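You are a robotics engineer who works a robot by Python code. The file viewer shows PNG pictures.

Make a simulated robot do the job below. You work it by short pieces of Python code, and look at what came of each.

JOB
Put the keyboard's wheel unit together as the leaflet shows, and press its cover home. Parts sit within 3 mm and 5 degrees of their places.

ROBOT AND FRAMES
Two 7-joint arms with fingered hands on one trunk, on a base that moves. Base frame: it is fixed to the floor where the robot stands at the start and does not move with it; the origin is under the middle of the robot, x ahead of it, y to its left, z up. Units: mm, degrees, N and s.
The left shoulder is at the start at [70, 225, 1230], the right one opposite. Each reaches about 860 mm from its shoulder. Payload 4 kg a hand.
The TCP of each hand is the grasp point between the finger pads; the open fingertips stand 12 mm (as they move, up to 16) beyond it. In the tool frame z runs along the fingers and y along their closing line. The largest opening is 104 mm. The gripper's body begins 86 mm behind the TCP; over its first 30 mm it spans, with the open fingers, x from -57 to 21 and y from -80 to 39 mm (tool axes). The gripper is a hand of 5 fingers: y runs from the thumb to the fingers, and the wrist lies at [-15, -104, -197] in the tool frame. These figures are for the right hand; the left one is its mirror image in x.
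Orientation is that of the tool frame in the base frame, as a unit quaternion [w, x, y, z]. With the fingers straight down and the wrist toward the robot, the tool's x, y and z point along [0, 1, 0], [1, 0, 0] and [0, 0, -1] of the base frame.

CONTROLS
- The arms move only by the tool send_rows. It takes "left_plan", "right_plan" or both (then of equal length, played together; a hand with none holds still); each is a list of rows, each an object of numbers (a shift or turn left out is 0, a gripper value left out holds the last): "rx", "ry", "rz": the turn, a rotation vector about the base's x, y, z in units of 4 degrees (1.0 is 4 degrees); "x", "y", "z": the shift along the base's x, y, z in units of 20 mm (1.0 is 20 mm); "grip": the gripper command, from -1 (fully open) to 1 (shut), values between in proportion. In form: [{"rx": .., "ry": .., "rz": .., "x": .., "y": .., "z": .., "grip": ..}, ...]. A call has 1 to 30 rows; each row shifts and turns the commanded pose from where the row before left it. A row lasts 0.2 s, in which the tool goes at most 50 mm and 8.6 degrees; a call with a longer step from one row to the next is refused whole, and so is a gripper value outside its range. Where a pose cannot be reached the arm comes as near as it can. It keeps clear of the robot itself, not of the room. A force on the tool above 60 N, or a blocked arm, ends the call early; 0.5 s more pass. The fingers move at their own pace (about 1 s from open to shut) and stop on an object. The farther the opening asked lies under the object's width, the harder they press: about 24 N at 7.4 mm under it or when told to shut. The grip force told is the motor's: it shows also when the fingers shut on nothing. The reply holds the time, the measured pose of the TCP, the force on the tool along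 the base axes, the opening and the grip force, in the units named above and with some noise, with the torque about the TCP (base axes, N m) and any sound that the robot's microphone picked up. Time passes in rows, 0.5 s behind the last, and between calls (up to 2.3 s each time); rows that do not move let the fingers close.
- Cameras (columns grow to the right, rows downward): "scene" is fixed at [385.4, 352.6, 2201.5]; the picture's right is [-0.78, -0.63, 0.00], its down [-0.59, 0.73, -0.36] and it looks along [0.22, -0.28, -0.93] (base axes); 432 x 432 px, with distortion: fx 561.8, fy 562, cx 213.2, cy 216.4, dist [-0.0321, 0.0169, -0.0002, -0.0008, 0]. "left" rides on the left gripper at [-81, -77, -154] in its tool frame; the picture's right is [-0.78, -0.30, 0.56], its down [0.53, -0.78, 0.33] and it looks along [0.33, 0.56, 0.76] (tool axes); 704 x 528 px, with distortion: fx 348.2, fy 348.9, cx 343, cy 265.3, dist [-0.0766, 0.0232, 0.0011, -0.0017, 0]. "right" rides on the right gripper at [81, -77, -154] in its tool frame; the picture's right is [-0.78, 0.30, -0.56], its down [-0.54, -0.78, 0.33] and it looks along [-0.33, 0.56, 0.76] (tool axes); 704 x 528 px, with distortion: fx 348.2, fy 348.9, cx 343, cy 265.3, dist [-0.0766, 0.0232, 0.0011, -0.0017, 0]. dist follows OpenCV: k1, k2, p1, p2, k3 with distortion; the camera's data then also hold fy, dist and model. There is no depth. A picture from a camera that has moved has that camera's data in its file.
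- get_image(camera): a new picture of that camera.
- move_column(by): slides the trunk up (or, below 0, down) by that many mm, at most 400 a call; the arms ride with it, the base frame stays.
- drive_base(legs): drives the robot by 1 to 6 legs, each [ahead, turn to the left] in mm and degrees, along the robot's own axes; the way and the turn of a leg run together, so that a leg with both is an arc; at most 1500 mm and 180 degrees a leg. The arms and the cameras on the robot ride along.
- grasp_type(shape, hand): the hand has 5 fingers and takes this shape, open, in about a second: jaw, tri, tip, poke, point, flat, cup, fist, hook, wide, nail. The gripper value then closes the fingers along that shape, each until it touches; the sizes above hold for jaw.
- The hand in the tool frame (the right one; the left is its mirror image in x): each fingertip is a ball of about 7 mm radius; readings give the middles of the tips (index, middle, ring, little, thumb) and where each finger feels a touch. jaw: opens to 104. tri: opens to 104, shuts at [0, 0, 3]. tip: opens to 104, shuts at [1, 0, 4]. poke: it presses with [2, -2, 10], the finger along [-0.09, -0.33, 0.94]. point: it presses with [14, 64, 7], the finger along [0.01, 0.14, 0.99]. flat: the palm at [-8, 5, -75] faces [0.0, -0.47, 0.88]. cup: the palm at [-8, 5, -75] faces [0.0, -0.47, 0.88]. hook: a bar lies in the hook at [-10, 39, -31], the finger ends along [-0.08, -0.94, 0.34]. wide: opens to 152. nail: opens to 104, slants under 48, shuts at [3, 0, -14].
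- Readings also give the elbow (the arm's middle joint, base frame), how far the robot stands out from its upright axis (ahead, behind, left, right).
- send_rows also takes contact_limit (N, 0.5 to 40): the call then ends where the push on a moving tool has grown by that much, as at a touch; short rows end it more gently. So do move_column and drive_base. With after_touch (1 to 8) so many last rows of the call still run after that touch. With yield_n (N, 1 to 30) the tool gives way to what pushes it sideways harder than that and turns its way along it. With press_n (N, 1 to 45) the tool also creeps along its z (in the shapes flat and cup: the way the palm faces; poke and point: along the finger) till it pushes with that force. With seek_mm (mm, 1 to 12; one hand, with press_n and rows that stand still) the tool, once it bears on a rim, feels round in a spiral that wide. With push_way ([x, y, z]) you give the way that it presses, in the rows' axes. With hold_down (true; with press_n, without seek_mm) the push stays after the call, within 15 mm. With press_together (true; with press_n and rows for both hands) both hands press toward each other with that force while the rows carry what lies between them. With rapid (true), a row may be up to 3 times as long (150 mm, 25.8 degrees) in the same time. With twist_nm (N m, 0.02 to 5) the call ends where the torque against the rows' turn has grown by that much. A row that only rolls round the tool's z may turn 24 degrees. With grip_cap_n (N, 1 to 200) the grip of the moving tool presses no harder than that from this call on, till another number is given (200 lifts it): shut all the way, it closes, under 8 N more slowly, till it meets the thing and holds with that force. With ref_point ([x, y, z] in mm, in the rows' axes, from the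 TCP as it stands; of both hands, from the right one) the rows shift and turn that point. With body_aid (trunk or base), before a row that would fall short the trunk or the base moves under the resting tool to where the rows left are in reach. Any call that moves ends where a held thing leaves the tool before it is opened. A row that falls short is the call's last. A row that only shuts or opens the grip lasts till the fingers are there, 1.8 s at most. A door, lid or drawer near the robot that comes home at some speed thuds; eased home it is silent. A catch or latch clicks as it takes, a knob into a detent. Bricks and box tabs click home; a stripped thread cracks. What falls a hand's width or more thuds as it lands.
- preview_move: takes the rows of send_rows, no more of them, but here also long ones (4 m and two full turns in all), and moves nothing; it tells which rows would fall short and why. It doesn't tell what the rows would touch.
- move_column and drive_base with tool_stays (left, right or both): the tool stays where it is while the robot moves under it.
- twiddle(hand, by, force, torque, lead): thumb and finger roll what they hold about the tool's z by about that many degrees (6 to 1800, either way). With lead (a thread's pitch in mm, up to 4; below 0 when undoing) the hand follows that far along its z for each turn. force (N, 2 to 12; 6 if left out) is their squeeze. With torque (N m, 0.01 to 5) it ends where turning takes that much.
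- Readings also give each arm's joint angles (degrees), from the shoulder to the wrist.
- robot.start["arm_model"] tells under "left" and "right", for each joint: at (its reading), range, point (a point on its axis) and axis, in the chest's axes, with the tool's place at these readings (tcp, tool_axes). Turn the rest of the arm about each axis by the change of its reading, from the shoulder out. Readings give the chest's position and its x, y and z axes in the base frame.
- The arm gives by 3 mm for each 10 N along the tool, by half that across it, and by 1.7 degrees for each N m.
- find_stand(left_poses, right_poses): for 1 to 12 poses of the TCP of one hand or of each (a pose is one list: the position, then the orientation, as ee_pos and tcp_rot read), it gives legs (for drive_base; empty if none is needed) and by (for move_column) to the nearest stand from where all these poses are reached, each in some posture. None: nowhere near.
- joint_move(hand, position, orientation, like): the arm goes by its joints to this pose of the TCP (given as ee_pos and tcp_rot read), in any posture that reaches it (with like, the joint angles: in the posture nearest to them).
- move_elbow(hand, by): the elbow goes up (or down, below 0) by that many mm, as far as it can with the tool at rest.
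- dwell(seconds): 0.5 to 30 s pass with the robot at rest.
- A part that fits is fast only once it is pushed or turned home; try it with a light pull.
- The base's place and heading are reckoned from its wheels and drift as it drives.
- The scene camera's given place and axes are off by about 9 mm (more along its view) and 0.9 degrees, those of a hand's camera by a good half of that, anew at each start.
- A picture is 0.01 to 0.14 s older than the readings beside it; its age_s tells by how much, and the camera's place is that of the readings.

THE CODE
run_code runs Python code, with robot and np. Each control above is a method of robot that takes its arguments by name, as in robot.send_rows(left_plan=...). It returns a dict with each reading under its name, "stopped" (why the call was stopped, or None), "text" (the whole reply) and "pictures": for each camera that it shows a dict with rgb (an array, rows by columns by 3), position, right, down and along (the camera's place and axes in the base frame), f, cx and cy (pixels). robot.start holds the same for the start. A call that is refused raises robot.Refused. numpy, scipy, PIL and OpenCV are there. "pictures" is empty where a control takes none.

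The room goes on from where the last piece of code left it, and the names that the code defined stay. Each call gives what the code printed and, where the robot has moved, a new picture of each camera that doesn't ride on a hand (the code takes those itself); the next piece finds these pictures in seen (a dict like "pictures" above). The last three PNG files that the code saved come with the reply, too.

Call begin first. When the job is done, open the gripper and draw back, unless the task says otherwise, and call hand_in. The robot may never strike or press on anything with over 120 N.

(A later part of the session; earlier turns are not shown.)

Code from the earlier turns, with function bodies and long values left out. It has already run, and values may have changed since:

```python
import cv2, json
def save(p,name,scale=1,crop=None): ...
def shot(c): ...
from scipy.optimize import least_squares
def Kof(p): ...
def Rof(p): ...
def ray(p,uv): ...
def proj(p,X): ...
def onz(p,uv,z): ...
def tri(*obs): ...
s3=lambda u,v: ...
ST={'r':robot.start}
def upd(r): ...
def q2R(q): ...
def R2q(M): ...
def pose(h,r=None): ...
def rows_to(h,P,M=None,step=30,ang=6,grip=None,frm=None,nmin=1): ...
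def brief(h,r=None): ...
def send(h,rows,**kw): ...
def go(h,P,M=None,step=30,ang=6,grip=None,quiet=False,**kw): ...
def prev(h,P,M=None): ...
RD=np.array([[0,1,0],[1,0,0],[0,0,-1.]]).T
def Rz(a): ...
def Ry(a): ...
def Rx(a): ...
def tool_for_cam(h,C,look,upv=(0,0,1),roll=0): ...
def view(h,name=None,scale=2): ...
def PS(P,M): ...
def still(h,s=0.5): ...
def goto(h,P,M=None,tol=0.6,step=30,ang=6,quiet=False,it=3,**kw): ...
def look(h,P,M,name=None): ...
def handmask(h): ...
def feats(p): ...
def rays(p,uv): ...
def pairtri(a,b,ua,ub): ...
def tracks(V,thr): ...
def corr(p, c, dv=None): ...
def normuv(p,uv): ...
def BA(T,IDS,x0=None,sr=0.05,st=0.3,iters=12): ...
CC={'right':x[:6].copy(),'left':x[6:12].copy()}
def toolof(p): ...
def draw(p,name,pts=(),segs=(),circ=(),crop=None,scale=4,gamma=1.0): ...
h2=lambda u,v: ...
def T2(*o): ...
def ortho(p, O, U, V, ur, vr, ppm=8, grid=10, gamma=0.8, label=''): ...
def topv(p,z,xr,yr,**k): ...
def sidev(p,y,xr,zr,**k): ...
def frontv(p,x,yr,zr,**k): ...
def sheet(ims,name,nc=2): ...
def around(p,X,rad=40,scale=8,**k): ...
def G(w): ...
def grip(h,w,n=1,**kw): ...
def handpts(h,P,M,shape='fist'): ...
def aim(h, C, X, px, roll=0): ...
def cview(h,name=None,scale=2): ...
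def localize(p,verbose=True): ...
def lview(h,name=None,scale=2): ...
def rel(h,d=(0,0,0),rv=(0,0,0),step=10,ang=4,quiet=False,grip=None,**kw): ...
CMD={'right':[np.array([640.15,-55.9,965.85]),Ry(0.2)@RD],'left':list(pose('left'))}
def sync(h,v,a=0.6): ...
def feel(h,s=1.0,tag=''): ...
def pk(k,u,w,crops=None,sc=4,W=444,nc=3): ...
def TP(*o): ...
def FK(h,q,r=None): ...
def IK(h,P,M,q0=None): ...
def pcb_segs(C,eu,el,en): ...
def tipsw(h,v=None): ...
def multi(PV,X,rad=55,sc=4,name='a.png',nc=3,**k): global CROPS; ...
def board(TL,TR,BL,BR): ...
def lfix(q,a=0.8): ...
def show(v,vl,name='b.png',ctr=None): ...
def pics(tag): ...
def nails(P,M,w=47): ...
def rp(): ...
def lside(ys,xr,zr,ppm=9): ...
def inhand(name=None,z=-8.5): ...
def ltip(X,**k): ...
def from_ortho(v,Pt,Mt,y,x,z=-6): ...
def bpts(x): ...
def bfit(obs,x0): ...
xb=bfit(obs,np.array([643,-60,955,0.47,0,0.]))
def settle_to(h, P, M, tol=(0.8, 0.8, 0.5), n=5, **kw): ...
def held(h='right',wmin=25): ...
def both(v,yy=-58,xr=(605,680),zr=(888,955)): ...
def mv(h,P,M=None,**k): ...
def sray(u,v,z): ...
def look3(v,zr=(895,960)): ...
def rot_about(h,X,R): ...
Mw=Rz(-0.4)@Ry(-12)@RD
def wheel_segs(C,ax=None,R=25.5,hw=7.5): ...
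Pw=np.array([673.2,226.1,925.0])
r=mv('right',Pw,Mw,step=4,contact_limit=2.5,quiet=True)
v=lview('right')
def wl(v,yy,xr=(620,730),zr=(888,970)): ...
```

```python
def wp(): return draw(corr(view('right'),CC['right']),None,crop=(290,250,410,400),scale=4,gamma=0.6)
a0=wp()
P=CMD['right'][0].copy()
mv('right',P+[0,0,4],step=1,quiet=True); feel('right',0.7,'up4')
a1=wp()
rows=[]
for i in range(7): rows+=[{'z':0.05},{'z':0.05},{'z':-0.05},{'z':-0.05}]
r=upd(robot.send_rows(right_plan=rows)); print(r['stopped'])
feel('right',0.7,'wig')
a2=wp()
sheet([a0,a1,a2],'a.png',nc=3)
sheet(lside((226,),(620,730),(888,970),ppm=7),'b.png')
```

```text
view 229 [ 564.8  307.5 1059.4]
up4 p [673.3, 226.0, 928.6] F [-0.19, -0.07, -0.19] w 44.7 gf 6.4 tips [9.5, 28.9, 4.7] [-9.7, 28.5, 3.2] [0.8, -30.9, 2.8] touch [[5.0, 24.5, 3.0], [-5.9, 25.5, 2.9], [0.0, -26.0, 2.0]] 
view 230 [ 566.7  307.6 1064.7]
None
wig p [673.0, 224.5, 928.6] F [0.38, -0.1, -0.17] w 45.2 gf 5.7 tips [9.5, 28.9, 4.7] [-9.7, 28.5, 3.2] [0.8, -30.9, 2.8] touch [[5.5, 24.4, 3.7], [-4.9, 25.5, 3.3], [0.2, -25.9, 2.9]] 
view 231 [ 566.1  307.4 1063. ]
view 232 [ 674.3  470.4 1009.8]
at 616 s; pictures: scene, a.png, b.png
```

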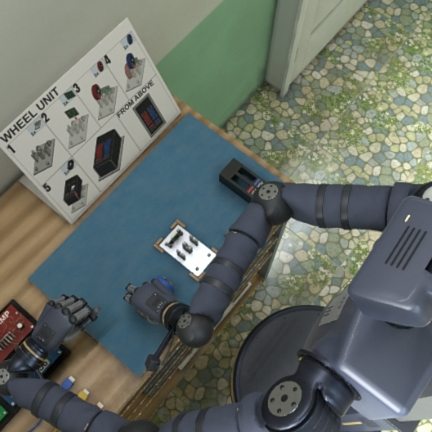

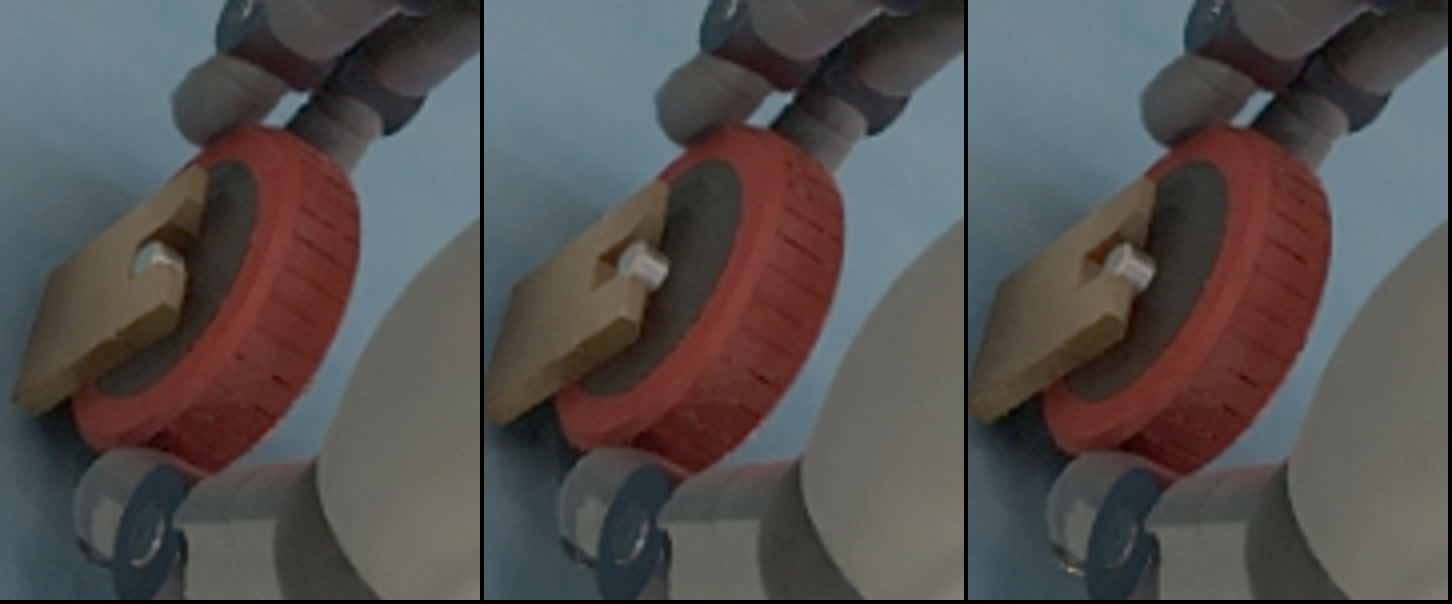

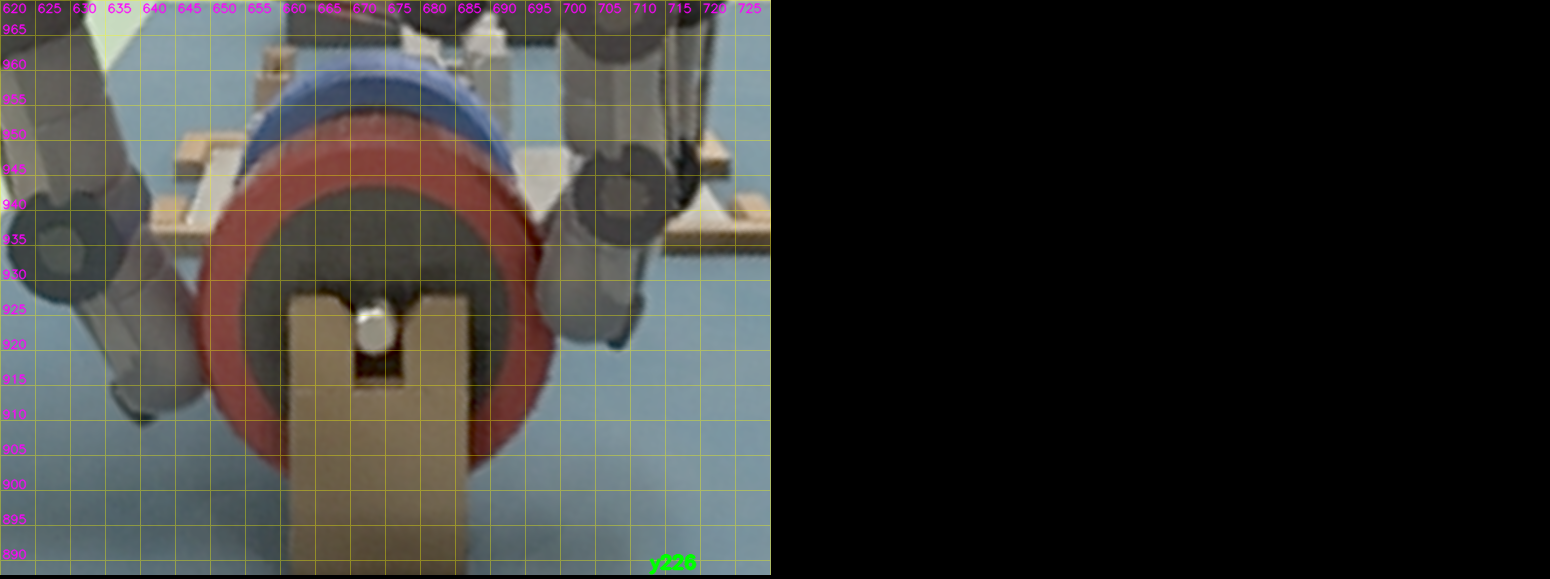

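```python
P=CMD['right'][0].copy()
r=mv('right',[P[0],P[1],945],step=3,quiet=True)
r=mv('right',[P[0],P[1],965],step=5,quiet=True); feel('right',0.5,'up')
a3=wp()
sheet([a0,a2,a3],'a.png',nc=3)
```

```text
up p [672.9, 225.8, 965.5] F [0.06, -0.23, -0.47] w 45.3 gf 5.7 tips [9.5, 28.9, 4.7] [-7.5, 29.5, 4.3] [1.0, -32.5, 1.9] touch [[6.6, 25.0, 3.7], [-5.7, 25.2, 3.0], [0.5, -26.1, 2.0]] 
view 233 [ 564.8  308.3 1100.3]
at 620 s; pictures: scene, a.png
```

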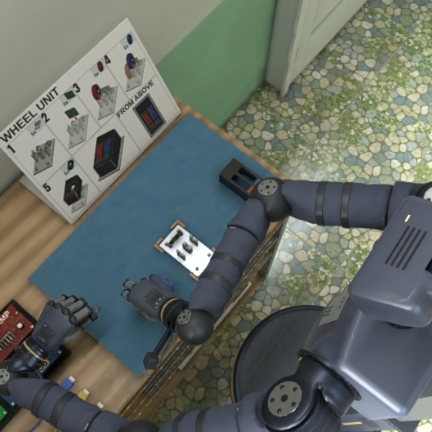

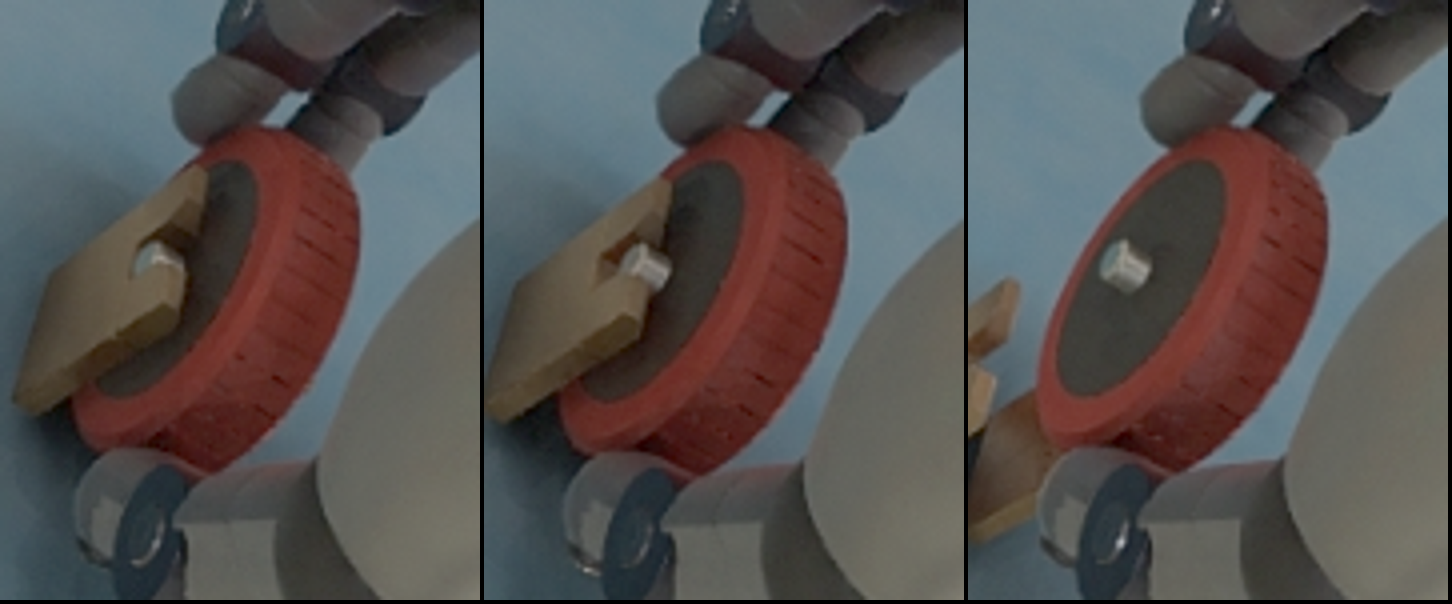

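```python
Mw2=Rz(-0.4)@Rx(0.3)@Ry(-24)@RD
P=CMD['right'][0].copy()
mv('right',[P[0],P[1],984],step=7,quiet=True)
mv('right',[684,130,984],step=14,quiet=True)
mv('right',[691.3,64.5,984],Mw2,step=10,ang=2,quiet=True)
mv('right',[691.3,64.5,968],Mw2,step=5,quiet=True); feel('right',0.5,'over')
PL3,ML3=aim('left',(695,330,1015),(693,64,930),(520,340),30)
mv('left',PL3,ML3,step=20,ang=3,quiet=True); still('left',0.5)
vl=lview('left')
v=lview('right','r0.png',scale=2)
a4=wp()
sheet([a3,a4]+lside((76,),(640,745),(890,1000),ppm=5.4),'a.png',nc=3)
```

```text
right t 624.1 pos [692.4  61.5 985.7] rv [  0.49 -23.83  -0.33] F [-0.3, -0.1, -0.6] T [0.02, 0.01, -0.04] w 45.0 gf 6.2 stop None
    right_touch: [[5.0, 24.7, 3.1], [-6.5, 25.0, 2.8], -, -, [-0.4, -26.4, 2.0]]
  OFF by 3.6193922141708
over p [692.5, 65.9, 967.7] F [0.05, 0.18, -0.08] w 45.1 gf 5.9 tips [8.2, 29.6, 4.4] [-9.3, 29.2, 4.1] [1.4, -31.4, 2.4] touch [[4.7, 24.5, 3.3], [-6.7, 24.4, 2.8], [1.7, -25.8, 1.7]] 
view 234 [ 691.9  330.  1014.7]
  loc n 79 inl 49 dv [ 0.06 -0.03  0.01  0.47 -0.07  0.49] sd [0.48 0.32 0.38] | TCP [ 763.34  153.36 1005.02] rv [-49.14 -45.64 -83.11]
view 235 [ 560.   147.3 1078.8]
  loc n 354 inl 303 dv [-0.02  0.03 -0.03  0.12 -0.44 -0.32] sd [0.13 0.21 0.33] | TCP [692.28  65.75 967.83] rv [  0.44 -23.8   -0.32]
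view 236 [ 560.   147.3 1078.8]
view 237 [ 691.9  330.  1014.7]
at 628 s; pictures: scene, r0.png, a.png
```

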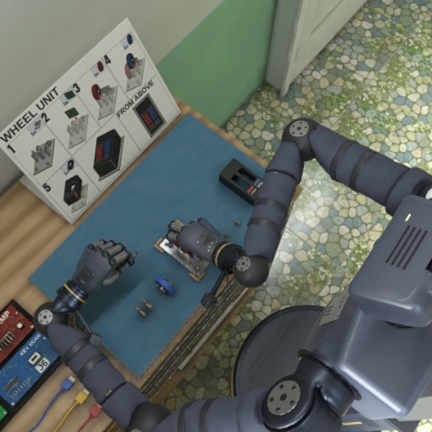

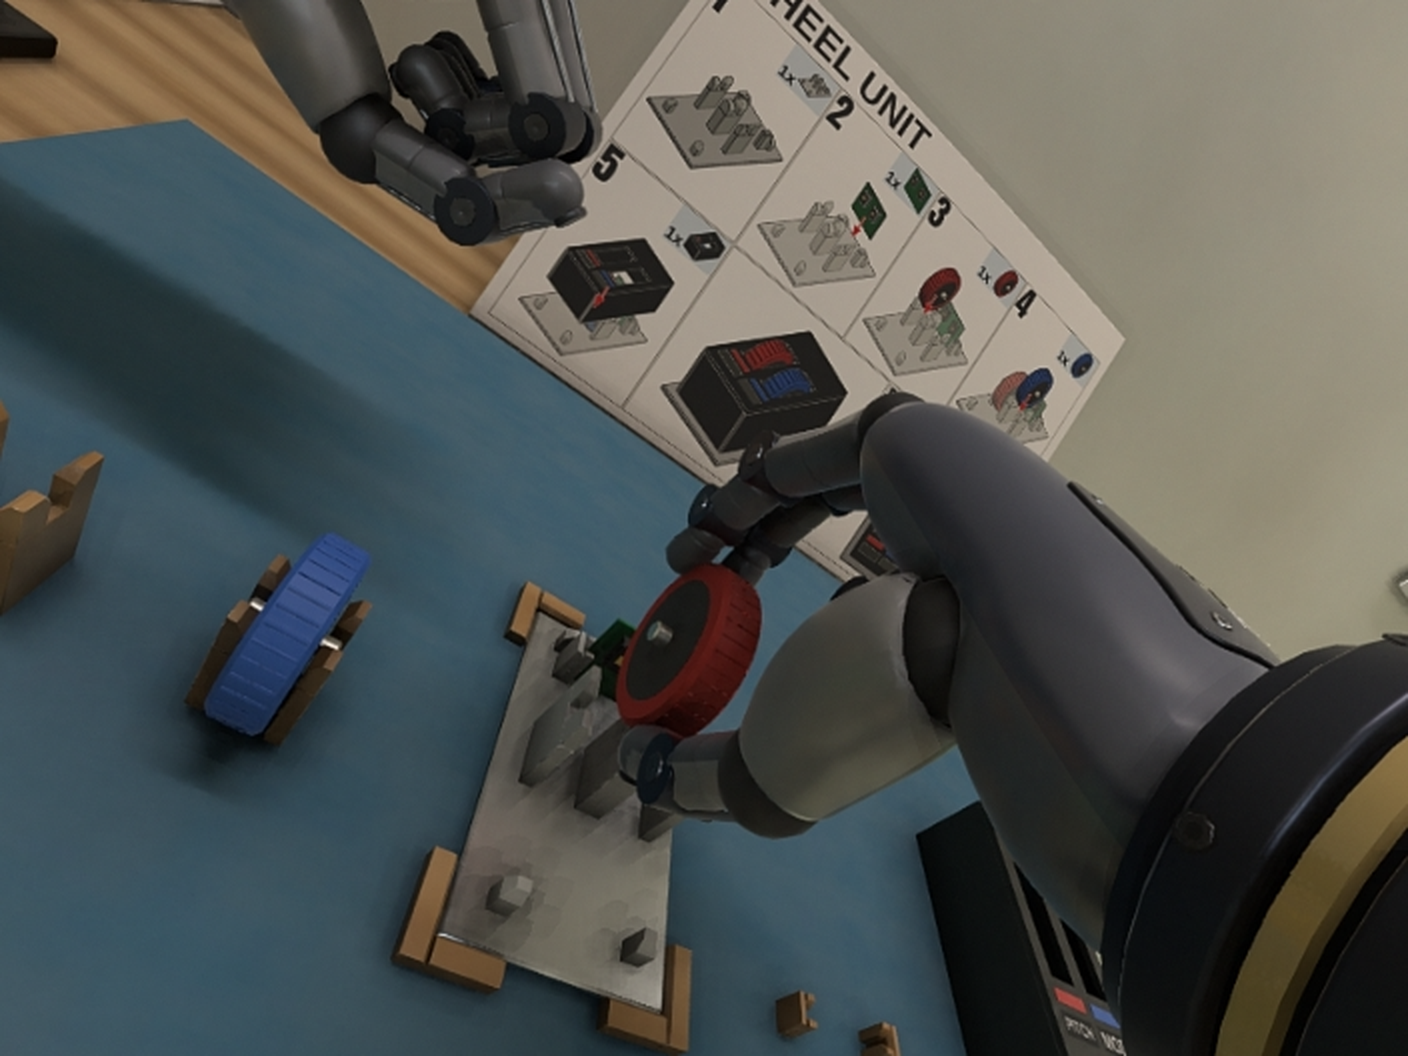

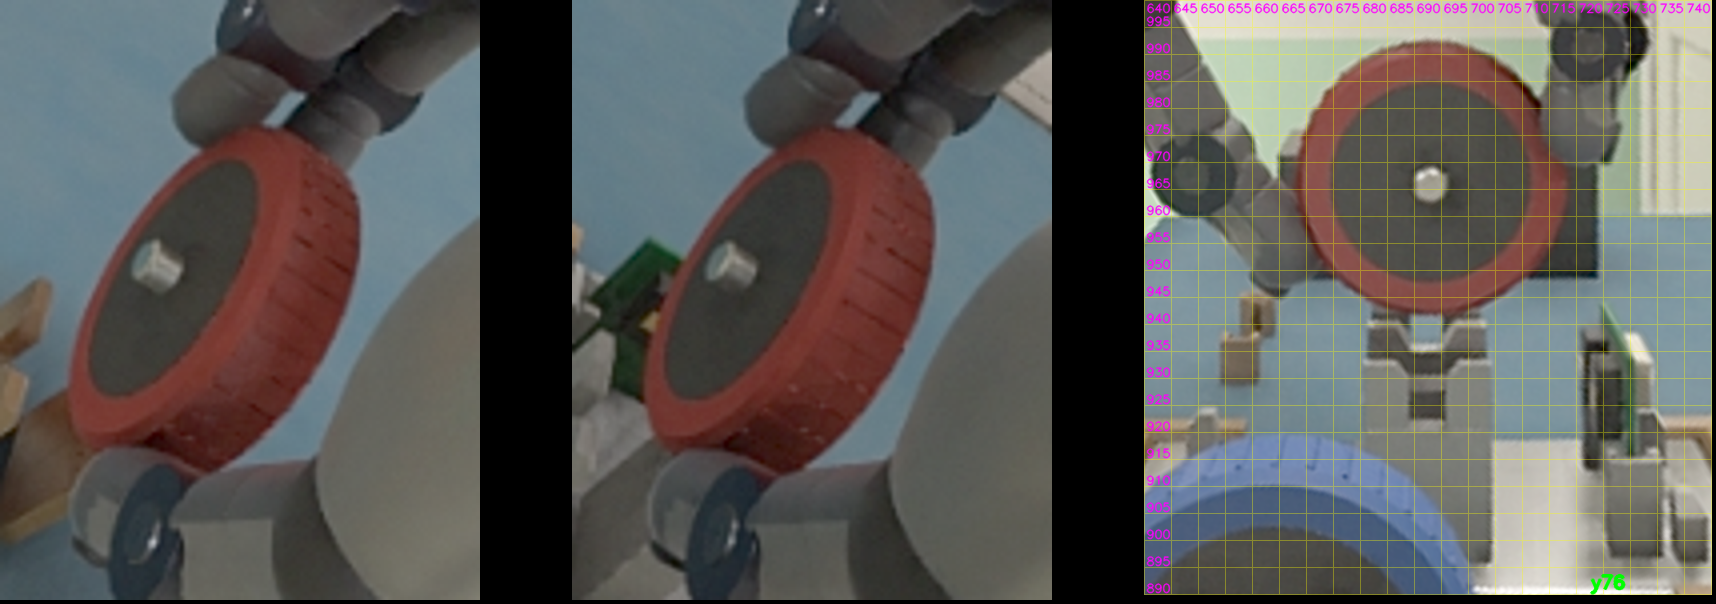

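```python
from scipy.ndimage import map_coordinates
def colsig(p,col):
    im=p['rgb'].astype(float); s=im.sum(2)+30
    return (im[...,0]-im[...,1]) if col=='red' else (im[...,2]-im[...,0])
def axis_of(a,b): return Rz(a)@Rx(b)@np.array([0,1.,0])
def circ_pts(C,ax,R,n=72):
    e1=np.cross(ax,[0,0,1.]); e1/=np.linalg.norm(e1); e2=np.cross(e1,ax); a=np.linspace(0,2*np.pi,n,endpoint=False)
    return C+R*(np.outer(np.cos(a),e1)+np.outer(np.sin(a),e2))
def hub_edges(p,C,ax,col,R=18.7,hw=7.0,mask=None):
    S=colsig(p,col); X=circ_pts(C+hw*ax,ax,R); U=proj(p,X); T=np.roll(U,-1,0)-np.roll(U,1,0); N=np.c_[T[:,1],-T[:,0]]; N/=np.linalg.norm(N,axis=1)[:,None]
    N*=np.sign(((U-U.mean(0))*N).sum(1))[:,None]; t=np.arange(-3,3.01,0.1); out=[]
    for i,(u,n) in enumerate(zip(U,N)):
        if mask is not None and not mask(X[i]): continue
        s=map_coordinates(S,[u[1]+t*n[1],u[0]+t*n[0]],order=3,prefilter=False); g=np.gradient(s); j=np.argmax(g)
        if 3<j<len(t)-4 and s[min(j+15,len(t)-1)]-s[max(j-15,0)]>12: out.append(u+t[j]*n)
    return np.array(out)
def backp(p,U):
    x=cv2.undistortPoints(np.array(U,float).reshape(-1,1,2),np.array([[p['f'],0,p['cx']],[0,p['fy'],p['cy']],[0,0,1]]),np.array(p['dist'],float)).reshape(-1,2)
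    return np.c_[x,np.ones(len(x))]@Rof(p).T
def wfit(ps,C0,col,R=None,hw=7.0,a0=(-0.4,0),masks=None,show=True,fixang=False):
    x=np.r_[C0,a0,18.7 if R is None else R]
    for it in range(3):
        E=[hub_edges(p,x[:3],axis_of(*x[3:5]),col,x[5],hw,None if masks is None else masks[k]) for k,p in enumerate(ps)]
        D=[backp(p,e) for p,e in zip(ps,E)]
        def f(x):
            ax=axis_of(*x[3:5]); F=x[:3]+hw*ax; o=[]
            for p,d in zip(ps,D):
                X=p['position']+d*(((F-p['position'])@ax)/(d@ax))[:,None]; o.append(np.linalg.norm(X-F,axis=1)-x[5])
            return np.r_[np.concatenate(o),(x[5]-(R or 18.7))*(30 if R else 0.1),(x[3:5]-a0)*(30 if fixang else 0.02)]
        s=least_squares(f,x,loss='soft_l1',f_scale=0.2); x=s.x
    print('wheel C',x[:3],'yaw,roll',x[3:5],'R',round(x[5],2),'n',[len(e) for e in E],'rms',np.sqrt(np.mean(s.fun**2)).round(3))
    return x
ql=corr(view('left'),CC['left'],vl['dv'])
x=wfit([v,ql],np.array([693.3,65.3,965.5]),'red')
x1=wfit([v],x[:3],'red',R=x[5])
ax=axis_of(*x[3:5])
sheet([around(p,x[:3],rad=55,scale=7,segs=[circ_pts(x[:3]+7*ax,ax,x[5]),circ_pts(x[:3]+5.6*ax,ax,25.8),circ_pts(x[:3]-5.6*ax,ax,25.8),circ_pts(x[:3]+12*ax,ax,3)],gamma=0.6) for p in (v,ql)],'a.png')
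```

```text
view 238 [ 691.9  330.  1014.7]
wheel C [693.14  65.82 966.  ] yaw,roll [-0.16  0.48] R 18.83 n [72, 72] rms 0.265
wheel C [692.72  66.19 966.83] yaw,roll [-0.24  0.43] R 18.83 n [72] rms 0.135
at 628 s; pictures: a.png
```

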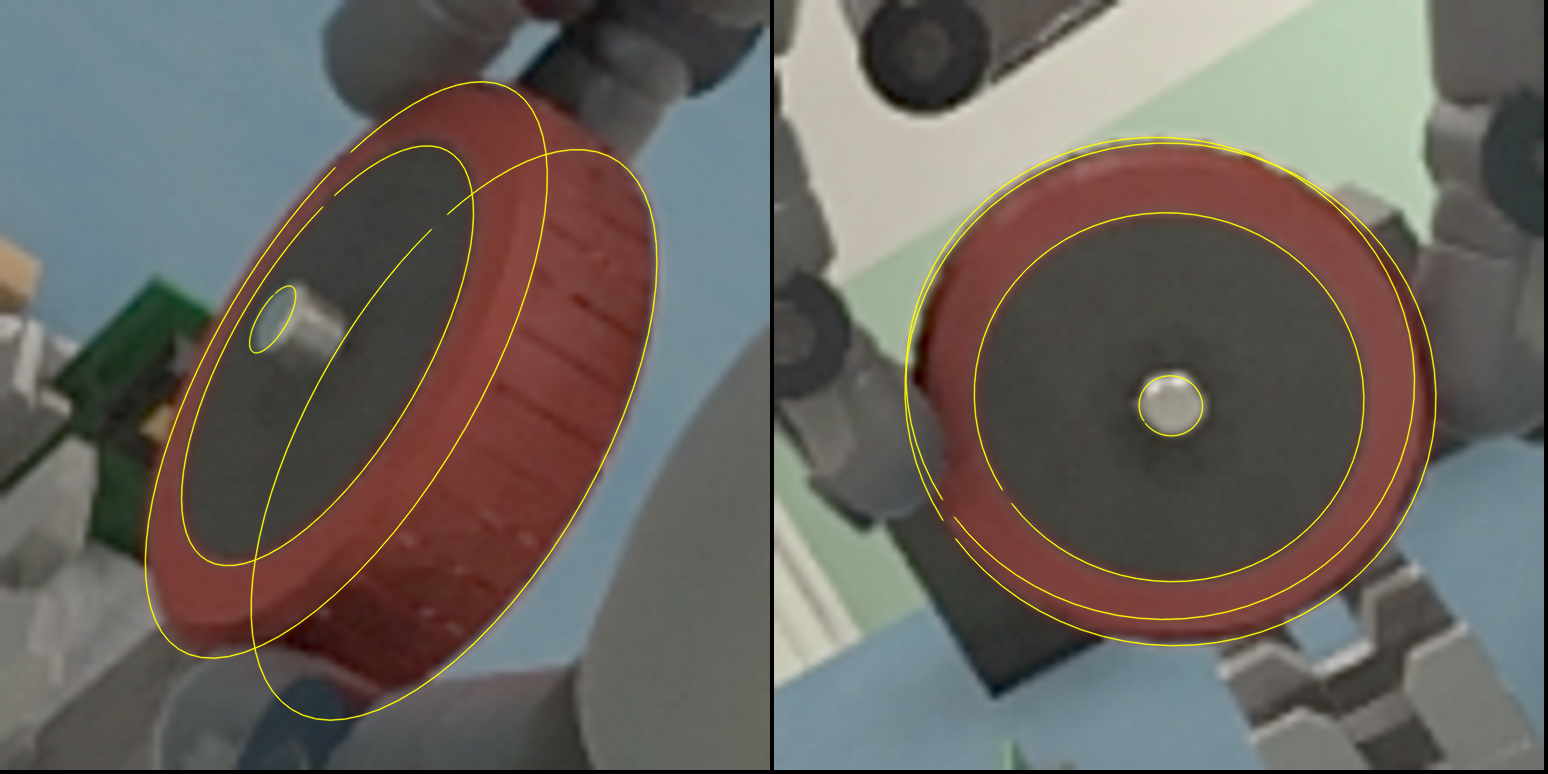

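```python
sync('right',v,0.8)
Mw2=Rz(-0.55)@Rx(0.0)@Ry(-24)@RD
off=np.array([0.85,0.15,-1.75]); Wt=np.array([692.7,64.3,0])
v=settle_to('right',Wt+[0,0,961]-off,Mw2,tol=(0.5,0.9,1.0),n=4)
r=mv('right',Wt+[0,0,944]-off,Mw2,step=1.5,contact_limit=1.5); feel('right',0.5)
v=lview('right')
ql=corr(view('left'),CC['left'],vl['dv'])
x=wfit([v,ql],v['tool'][0]+off,'red',R=18.83)
def wl2(v,yy=76):
    sheet(lside((yy,),(640,745),(890,985),ppm=7)+[draw(v,None,crop=(270,250,420,420),scale=4,gamma=0.6)],'a.png')
wl2(v)
```

```text
sync [ 0.98  1.25 -0.17] [0.19 0.2  0.18]
view 239 [ 560.   147.4 1078.7]
   err tool [ 1.59  2.34 -4.32]
  sync [ 0.16  0.24 -0.22] [0.03 0.03 0.04]
view 240 [ 559.9  145.9 1073.2]
   err tool [-0.91  0.21 -1.27]
  sync [-0.33 -0.91  1.24] [ 0.1  -0.1  -0.15]
view 241 [ 558.1  146.9 1071.2]
   err tool [-0.01 -0.89 -0.16]
right t 634.0 pos [691.3  62.2 945. ] rv [ -0.08 -24.08  -0.73] F [0.3, -1.0, -0.7] T [-0.01, -0.04, -0.01] w 45.0 gf 5.8 stop None
    right_touch: [[5.5, 25.2, 3.3], [-5.9, 24.6, 3.2], -, -, [0.8, -25.6, 1.7]]
 p [691.2, 62.5, 945.1] F [-0.1, 0.36, -0.27] w 45.0 gf 5.9 tips [8.2, 29.6, 4.4] [-9.3, 29.2, 4.1] [0.6, -31.9, 2.2] touch [[5.0, 24.7, 3.6], [-6.8, 24.8, 2.4], [1.1, -26.1, 1.6]] 
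view 242 [ 558.9  146.3 1054.2]
  loc n 379 inl 329 dv [ 0.04 -0.05 -0.09  0.16 -0.12  0.24] sd [0.15 0.21 0.32] | TCP [691.12  63.29 944.99] rv [ -0.04 -24.08  -0.67]
view 243 [ 691.9  330.2 1014.6]
wheel C [692.22  63.46 942.86] yaw,roll [-0.79  0.71] R 18.83 n [56, 59] rms 0.305
view 244 [ 691.9  330.2 1014.6]
at 635 s; pictures: scene, a.png
```

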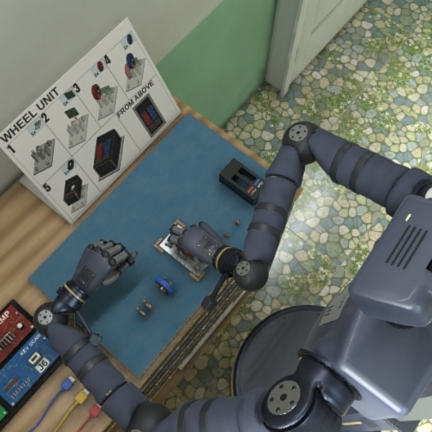

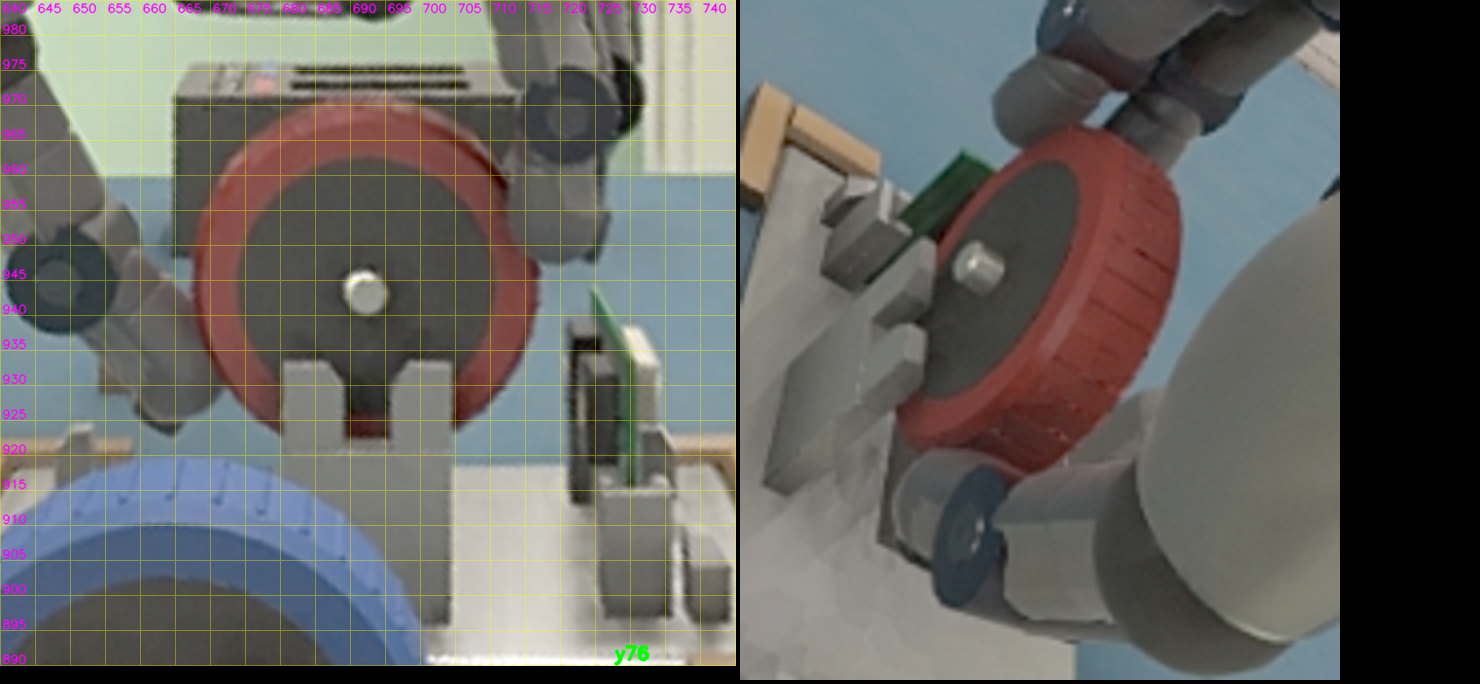

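```python
sync('right',v,0.8)
off=np.array([1.0,0.15,-2.0])
r=mv('right',Wt+[0,0,926]-off,Mw2,step=1.2,contact_limit=1.8); feel('right',0.5)
v=lview('right')
wl2(v)
```

```text
sync [-0.73 -0.86 -0.76] [ 0.1  -0.08 -0.11]
right t 638.0 pos [691.1  63.1 928.2] rv [ -0.41 -24.42  -0.49] F [-0.2, 0.4, -0.5] T [0.0, 0.01, 0.04] w 43.8 gf 5.8 stop None
    right_touch: [[5.0, 25.9, 3.9], [-6.4, 25.1, 4.4], -, -, [1.2, -25.2, 1.9]]
 p [690.9, 63.2, 928.1] F [0.23, 0.0, -0.29] w 43.8 gf 5.6 tips [9.0, 29.1, 3.8] [-9.3, 28.8, 5.5] [1.3, -31.4, 2.7] touch [[5.5, 26.8, 4.0], [-5.3, 25.6, 4.1], [1.1, -25.8, 1.7]] 
view 245 [ 559.2  147.4 1037.1]
  loc n 406 inl 346 dv [-0.    0.05  0.   -0.99  0.52 -0.45] sd [0.09 0.14 0.26] | TCP [690.8   64.19 928.48] rv [ -0.44 -24.39  -0.62]
view 246 [ 691.9  330.2 1014.6]
at 638 s; pictures: scene, a.png
```

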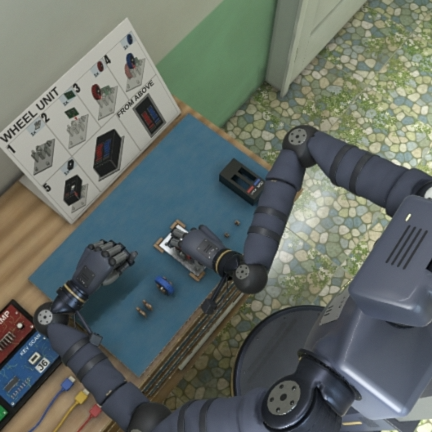

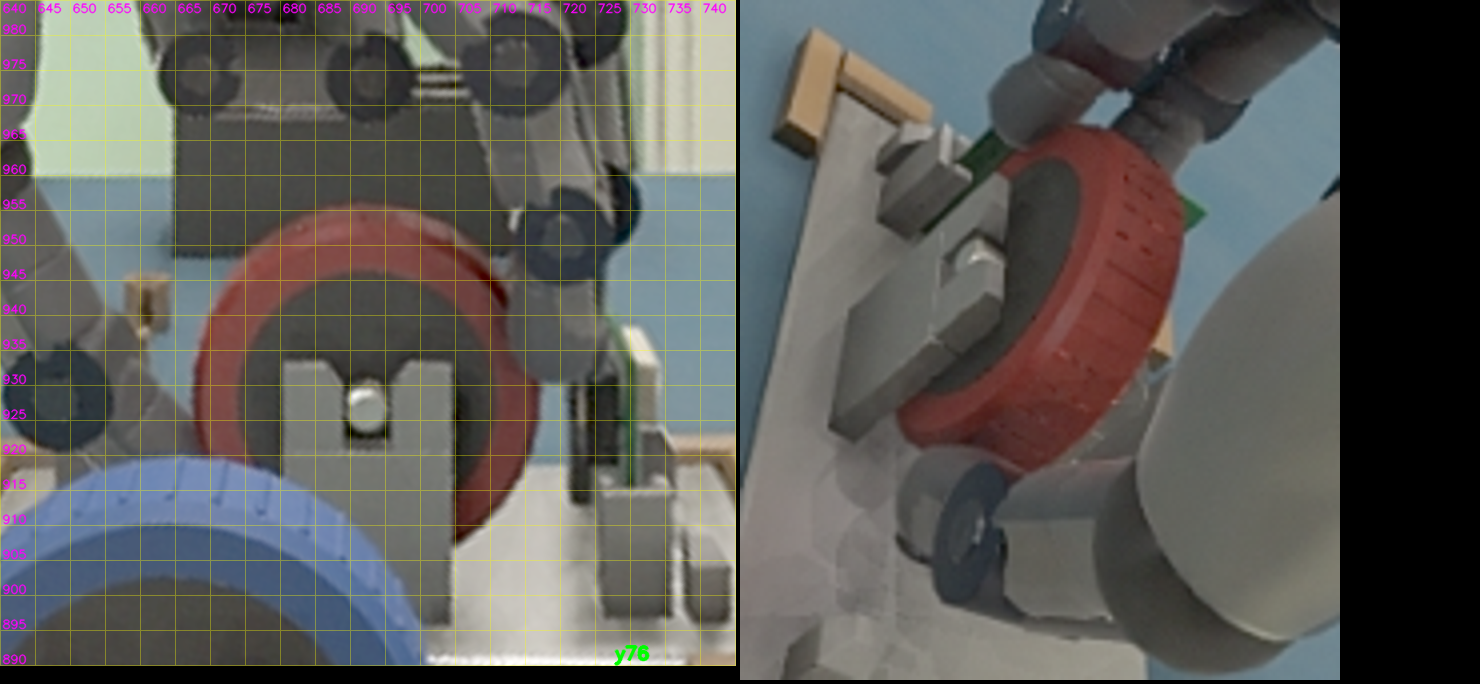

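```python
sync('right',v,0.5)
P,M=rot_about('right',CMD['right'][0]+[1.4,0,-2],Ry(-5)); P+=[0.3,0,-2.2]
r=mv('right',P,M,step=0.8,ang=1,contact_limit=1.8); feel('right',0.5)
grip('right',54,n=3); feel('right',0.5)
v=lview('right')
wl2(v)
```

```text
sync [-0.9   0.04  0.48] [-0.3  -0.39 -0.14]
right t 639.8 pos [690.9  64.9 927.9] rv [ -0.08 -29.25  -0.49] F [0.8, 0.2, -0.5] T [-0.01, 0.03, -0.01] w 44.7 gf 5.6 stop None
    right_touch: [[5.4, 24.8, 3.8], [-4.3, 25.8, 2.1], -, -, [0.2, -26.2, 2.2]]
 p [690.9, 64.9, 928.0] F [0.17, -0.14, 0.07] w 44.7 gf 6.3 tips [9.0, 29.1, 3.8] [-8.4, 29.8, 3.4] [-0.2, -30.7, 2.0] touch [[6.0, 24.9, 2.6], [-5.1, 24.5, 2.9], [0.2, -25.5, 1.9]] 
w 53.6 gf 0.1 F [0.2, 0.1, -0.3] [[9.1, 34.5, 4.0], [-7.7, 33.9, 4.0], [-24.2, -6.6, -55.5], [-36.0, -8.0, -62.5], [0.3, -35.5, 2.7]] None
 p [690.9, 64.8, 928.1] F [0.14, -0.07, 0.48] w 53.7 gf 0.1 tips [9.1, 34.5, 4.0] [-7.7, 33.9, 4.0] [0.3, -35.5, 2.7] touch [] 
view 247 [ 547.9  146.7 1024.9]
  loc n 334 inl 288 dv [-0.05 -0.01 -0.09  1.26 -0.02 -0.39] sd [0.17 0.21 0.31] | TCP [690.68  64.29 927.18] rv [ -0.02 -29.12  -0.41]
view 248 [ 691.9  330.2 1014.6]
at 642 s; pictures: scene, a.png
```

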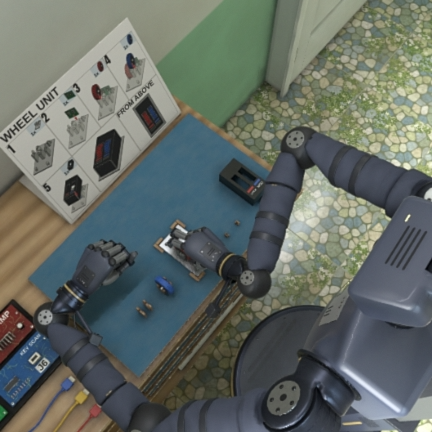

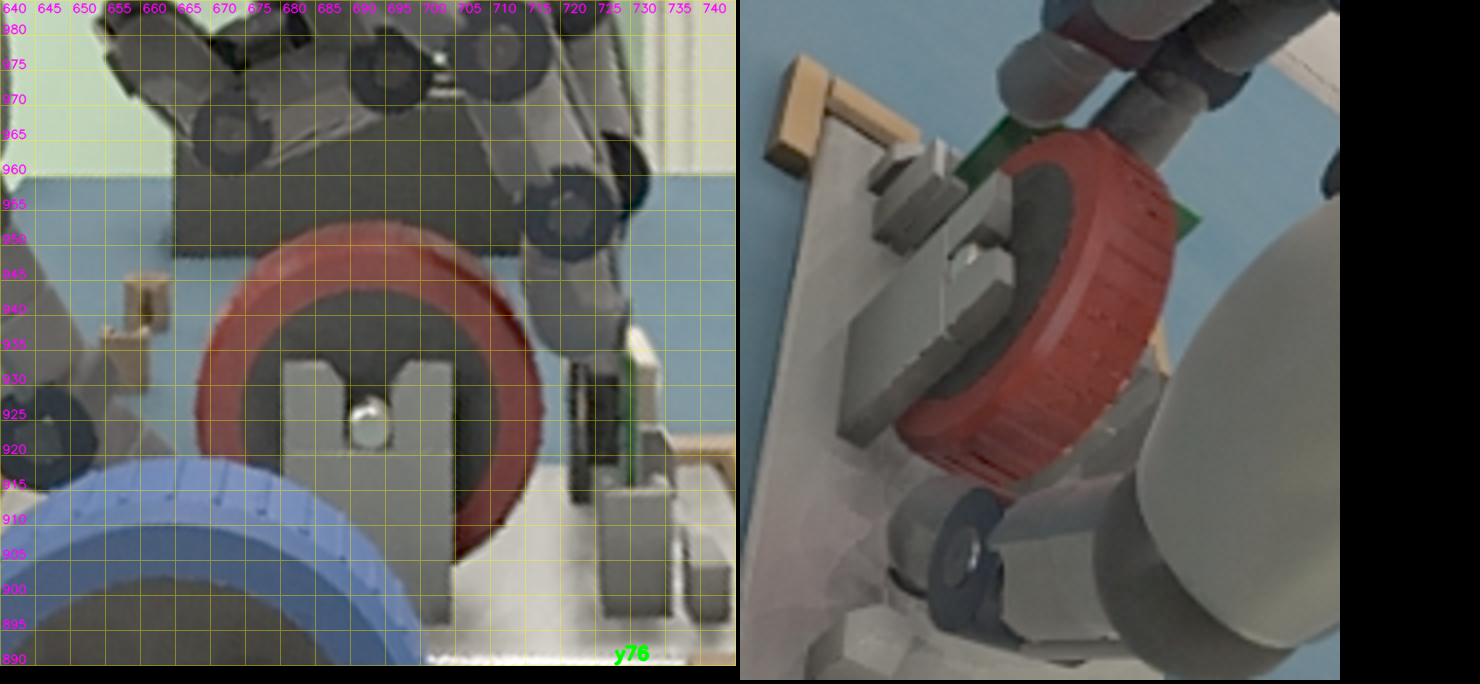

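```python
P,M=CMD['right']; P=P.copy()
r=mv('right',P-M[:,2]*12,M,step=2,contact_limit=2,quiet=True); print(r['stopped'])
assert not r['stopped']
r=mv('right',P-M[:,2]*40,M,step=4,contact_limit=2,quiet=True); print(r['stopped'])
assert not r['stopped']
grip('right',68,n=1)
mv('right',[674,70,990],M,step=8,quiet=True); still('right',0.4)
v=lview('right')
ql=corr(view('left'),CC['left'],vl['dv'])
xr=wfit([v,ql],np.array([692.8,64.3,923.6]),'red',R=18.83,masks=[lambda X:X[2]>934]*2,fixang=True)
wl2(v)
PL4,ML4=aim('left',(675,400,1012),(674,157,925),(520,340),30)
mv('left',PL4,ML4,step=20,ang=3,quiet=True); still('left',0.5)
vl=lview('left')
Mw=Rz(-0.4)@Ry(-15)@RD
mv('right',[673,157,985],Mw,step=12,ang=2,quiet=True)
mv('right',[673,157,955],Mw,step=6,quiet=True); still('right',0.5)
v=lview('right')
ql=corr(view('left'),CC['left'],vl['dv'])
xb=wfit([v,ql],np.array([673.7,157.3,921.8]),'blue',R=18.83,masks=[lambda X:X[2]>932 or abs(X[0]-673.7)>15]*2)
ax=axis_of(*xb[3:5])
sheet([around(p,xb[:3],rad=55,scale=7,segs=[circ_pts(xb[:3]+7*ax,ax,xb[5]),circ_pts(xb[:3]+5.6*ax,ax,25.4),circ_pts(xb[:3]-5.6*ax,ax,25.4),circ_pts(xb[:3]+12*ax,ax,3)],gamma=0.6) for p in (v,ql)],'b.png')
```

```text
None
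right t 646.1 pos [669.5  61.8 961.9] rv [ -0.08 -29.25  -0.49] F [-0.3, -0.2, -0.2] T [0.0, 0.03, 0.03] w 53.7 gf 0.1 stop None
  OFF by 3.7091273592077902
None
w 67.3 gf 0.1 F [-0.3, -0.5, -0.1] [[8.8, 40.1, 3.9], [-8.7, 40.8, 3.7], [-24.2, -6.6, -55.5], [-35.7, -9.3, -62.6], [-0.2, -42.2, 2.4]] None
right t 647.9 pos [674.   67.5 991.9] rv [ -0.41 -29.41  -0.33] F [-1.0, 0.5, -0.6] T [0.01, 0.01, 0.02] w 67.3 gf 0.1 stop None
  OFF by 3.1400636936215025
Traceback (most recent call last):
  File "code125", line 7, in <module>
    mv('right',[674,70,990],M,step=8,quiet=True); still('right',0.4)
                                                  ~~~~~^^^^^^^^^^^^^
  File "code10", line 2, in still
    def still(h,s=0.5): return upd(robot.dwell(seconds=s))
                                   ~~~~~~~~~~~^^^^^^^^^^^
Refused: 0.4 is not a number from 0.5 to 30
at 648 s; pictures: scene
```

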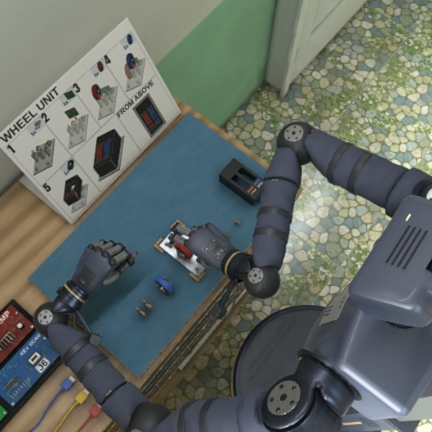

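```python
still('right',0.5); print(ST['r']['right_elbow'],ST['r']['right_joint angles'])
v=lview('right'); sync('right',v,0.8)
ql=corr(view('left'),CC['left'],vl['dv'])
xr=wfit([v,ql],np.array([692.8,64.3,923.6]),'red',R=18.83,masks=[lambda X:X[2]>934]*2,fixang=True)
sheet([around(p,xr[:3],rad=65,scale=6,gamma=0.6) for p in (v,ql)],'a.png')
PL4,ML4=aim('left',(675,400,1012),(674,157,925),(520,340),30)
mv('left',PL4,ML4,step=20,ang=3,quiet=True); still('left',0.5)
vl=lview('left')
Mw=Rz(-0.4)@Ry(-15)@RD
mv('right',[673,157,985],Mw,step=12,ang=2,quiet=True)
mv('right',[673,157,955],Mw,step=6,quiet=True); still('right',0.5)
v=lview('right'); print(ST['r']['right_elbow'],ST['r']['right_joint angles'])
ql=corr(view('left'),CC['left'],vl['dv'])
xb=wfit([v,ql],np.array([673.7,157.3,921.8]),'blue',R=18.83,masks=[lambda X:X[2]>932 or abs(X[0]-673.7)>15]*2)
ax=axis_of(*xb[3:5])
sheet([around(p,xb[:3],rad=55,scale=7,segs=[circ_pts(xb[:3]+7*ax,ax,xb[5]),circ_pts(xb[:3]+5.6*ax,ax,25.4),circ_pts(xb[:3]-5.6*ax,ax,25.4),circ_pts(xb[:3]+12*ax,ax,3)],gamma=0.6) for p in (v,ql)],'b.png')
```

```text
[605.4, -230.8, 1129.1] [73.0, 4.7, -100.6, 118.9, 6.2, -113.6, 103.1]
view 249 [ 531.7  152.  1087.8]
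  loc n 288 inl 246 dv [ 0.02  0.02 -0.04  0.42 -0.37 -0.25] sd [0.14 0.26 0.36] | TCP [674.09  68.56 991.46] rv [ -0.41 -29.39  -0.31]
  sync [ 0.09 -1.44  1.46] [-0.22 -0.19  0.23]
view 250 [ 691.9  330.2 1014.7]
wheel C [692.95  64.18 923.92] yaw,roll [-0.4  0. ] R 18.83 n [23, 23] rms 0.162
view 251 [ 675.6  400.3 1012.3]
  loc n 74 inl 59 dv [ 0.01  0.   -0.   -0.   -0.13 -0.05] sd [0.5  0.43 0.42] | TCP [746.9  224.23 995.61] rv [-47.42 -44.05 -83.67]
view 252 [ 559.3  238.  1083.3]
  loc n 411 inl 360 dv [-0.01  0.07 -0.   -0.1   0.95  0.4 ] sd [0.15 0.17 0.26] | TCP [672.3  156.99 954.16] rv [  0.24 -14.92  -0.6 ]
[594.8, -158.9, 1111.8] [68.9, -7.7, -93.5, 99.0, 18.1, -105.3, 99.2]
view 253 [ 675.5  400.5 1012.3]
wheel C [674.63 157.34 921.52] yaw,roll [2.06 4.25] R 18.83 n [51, 51] rms 0.672
at 654 s; pictures: scene, a.png, b.png
```

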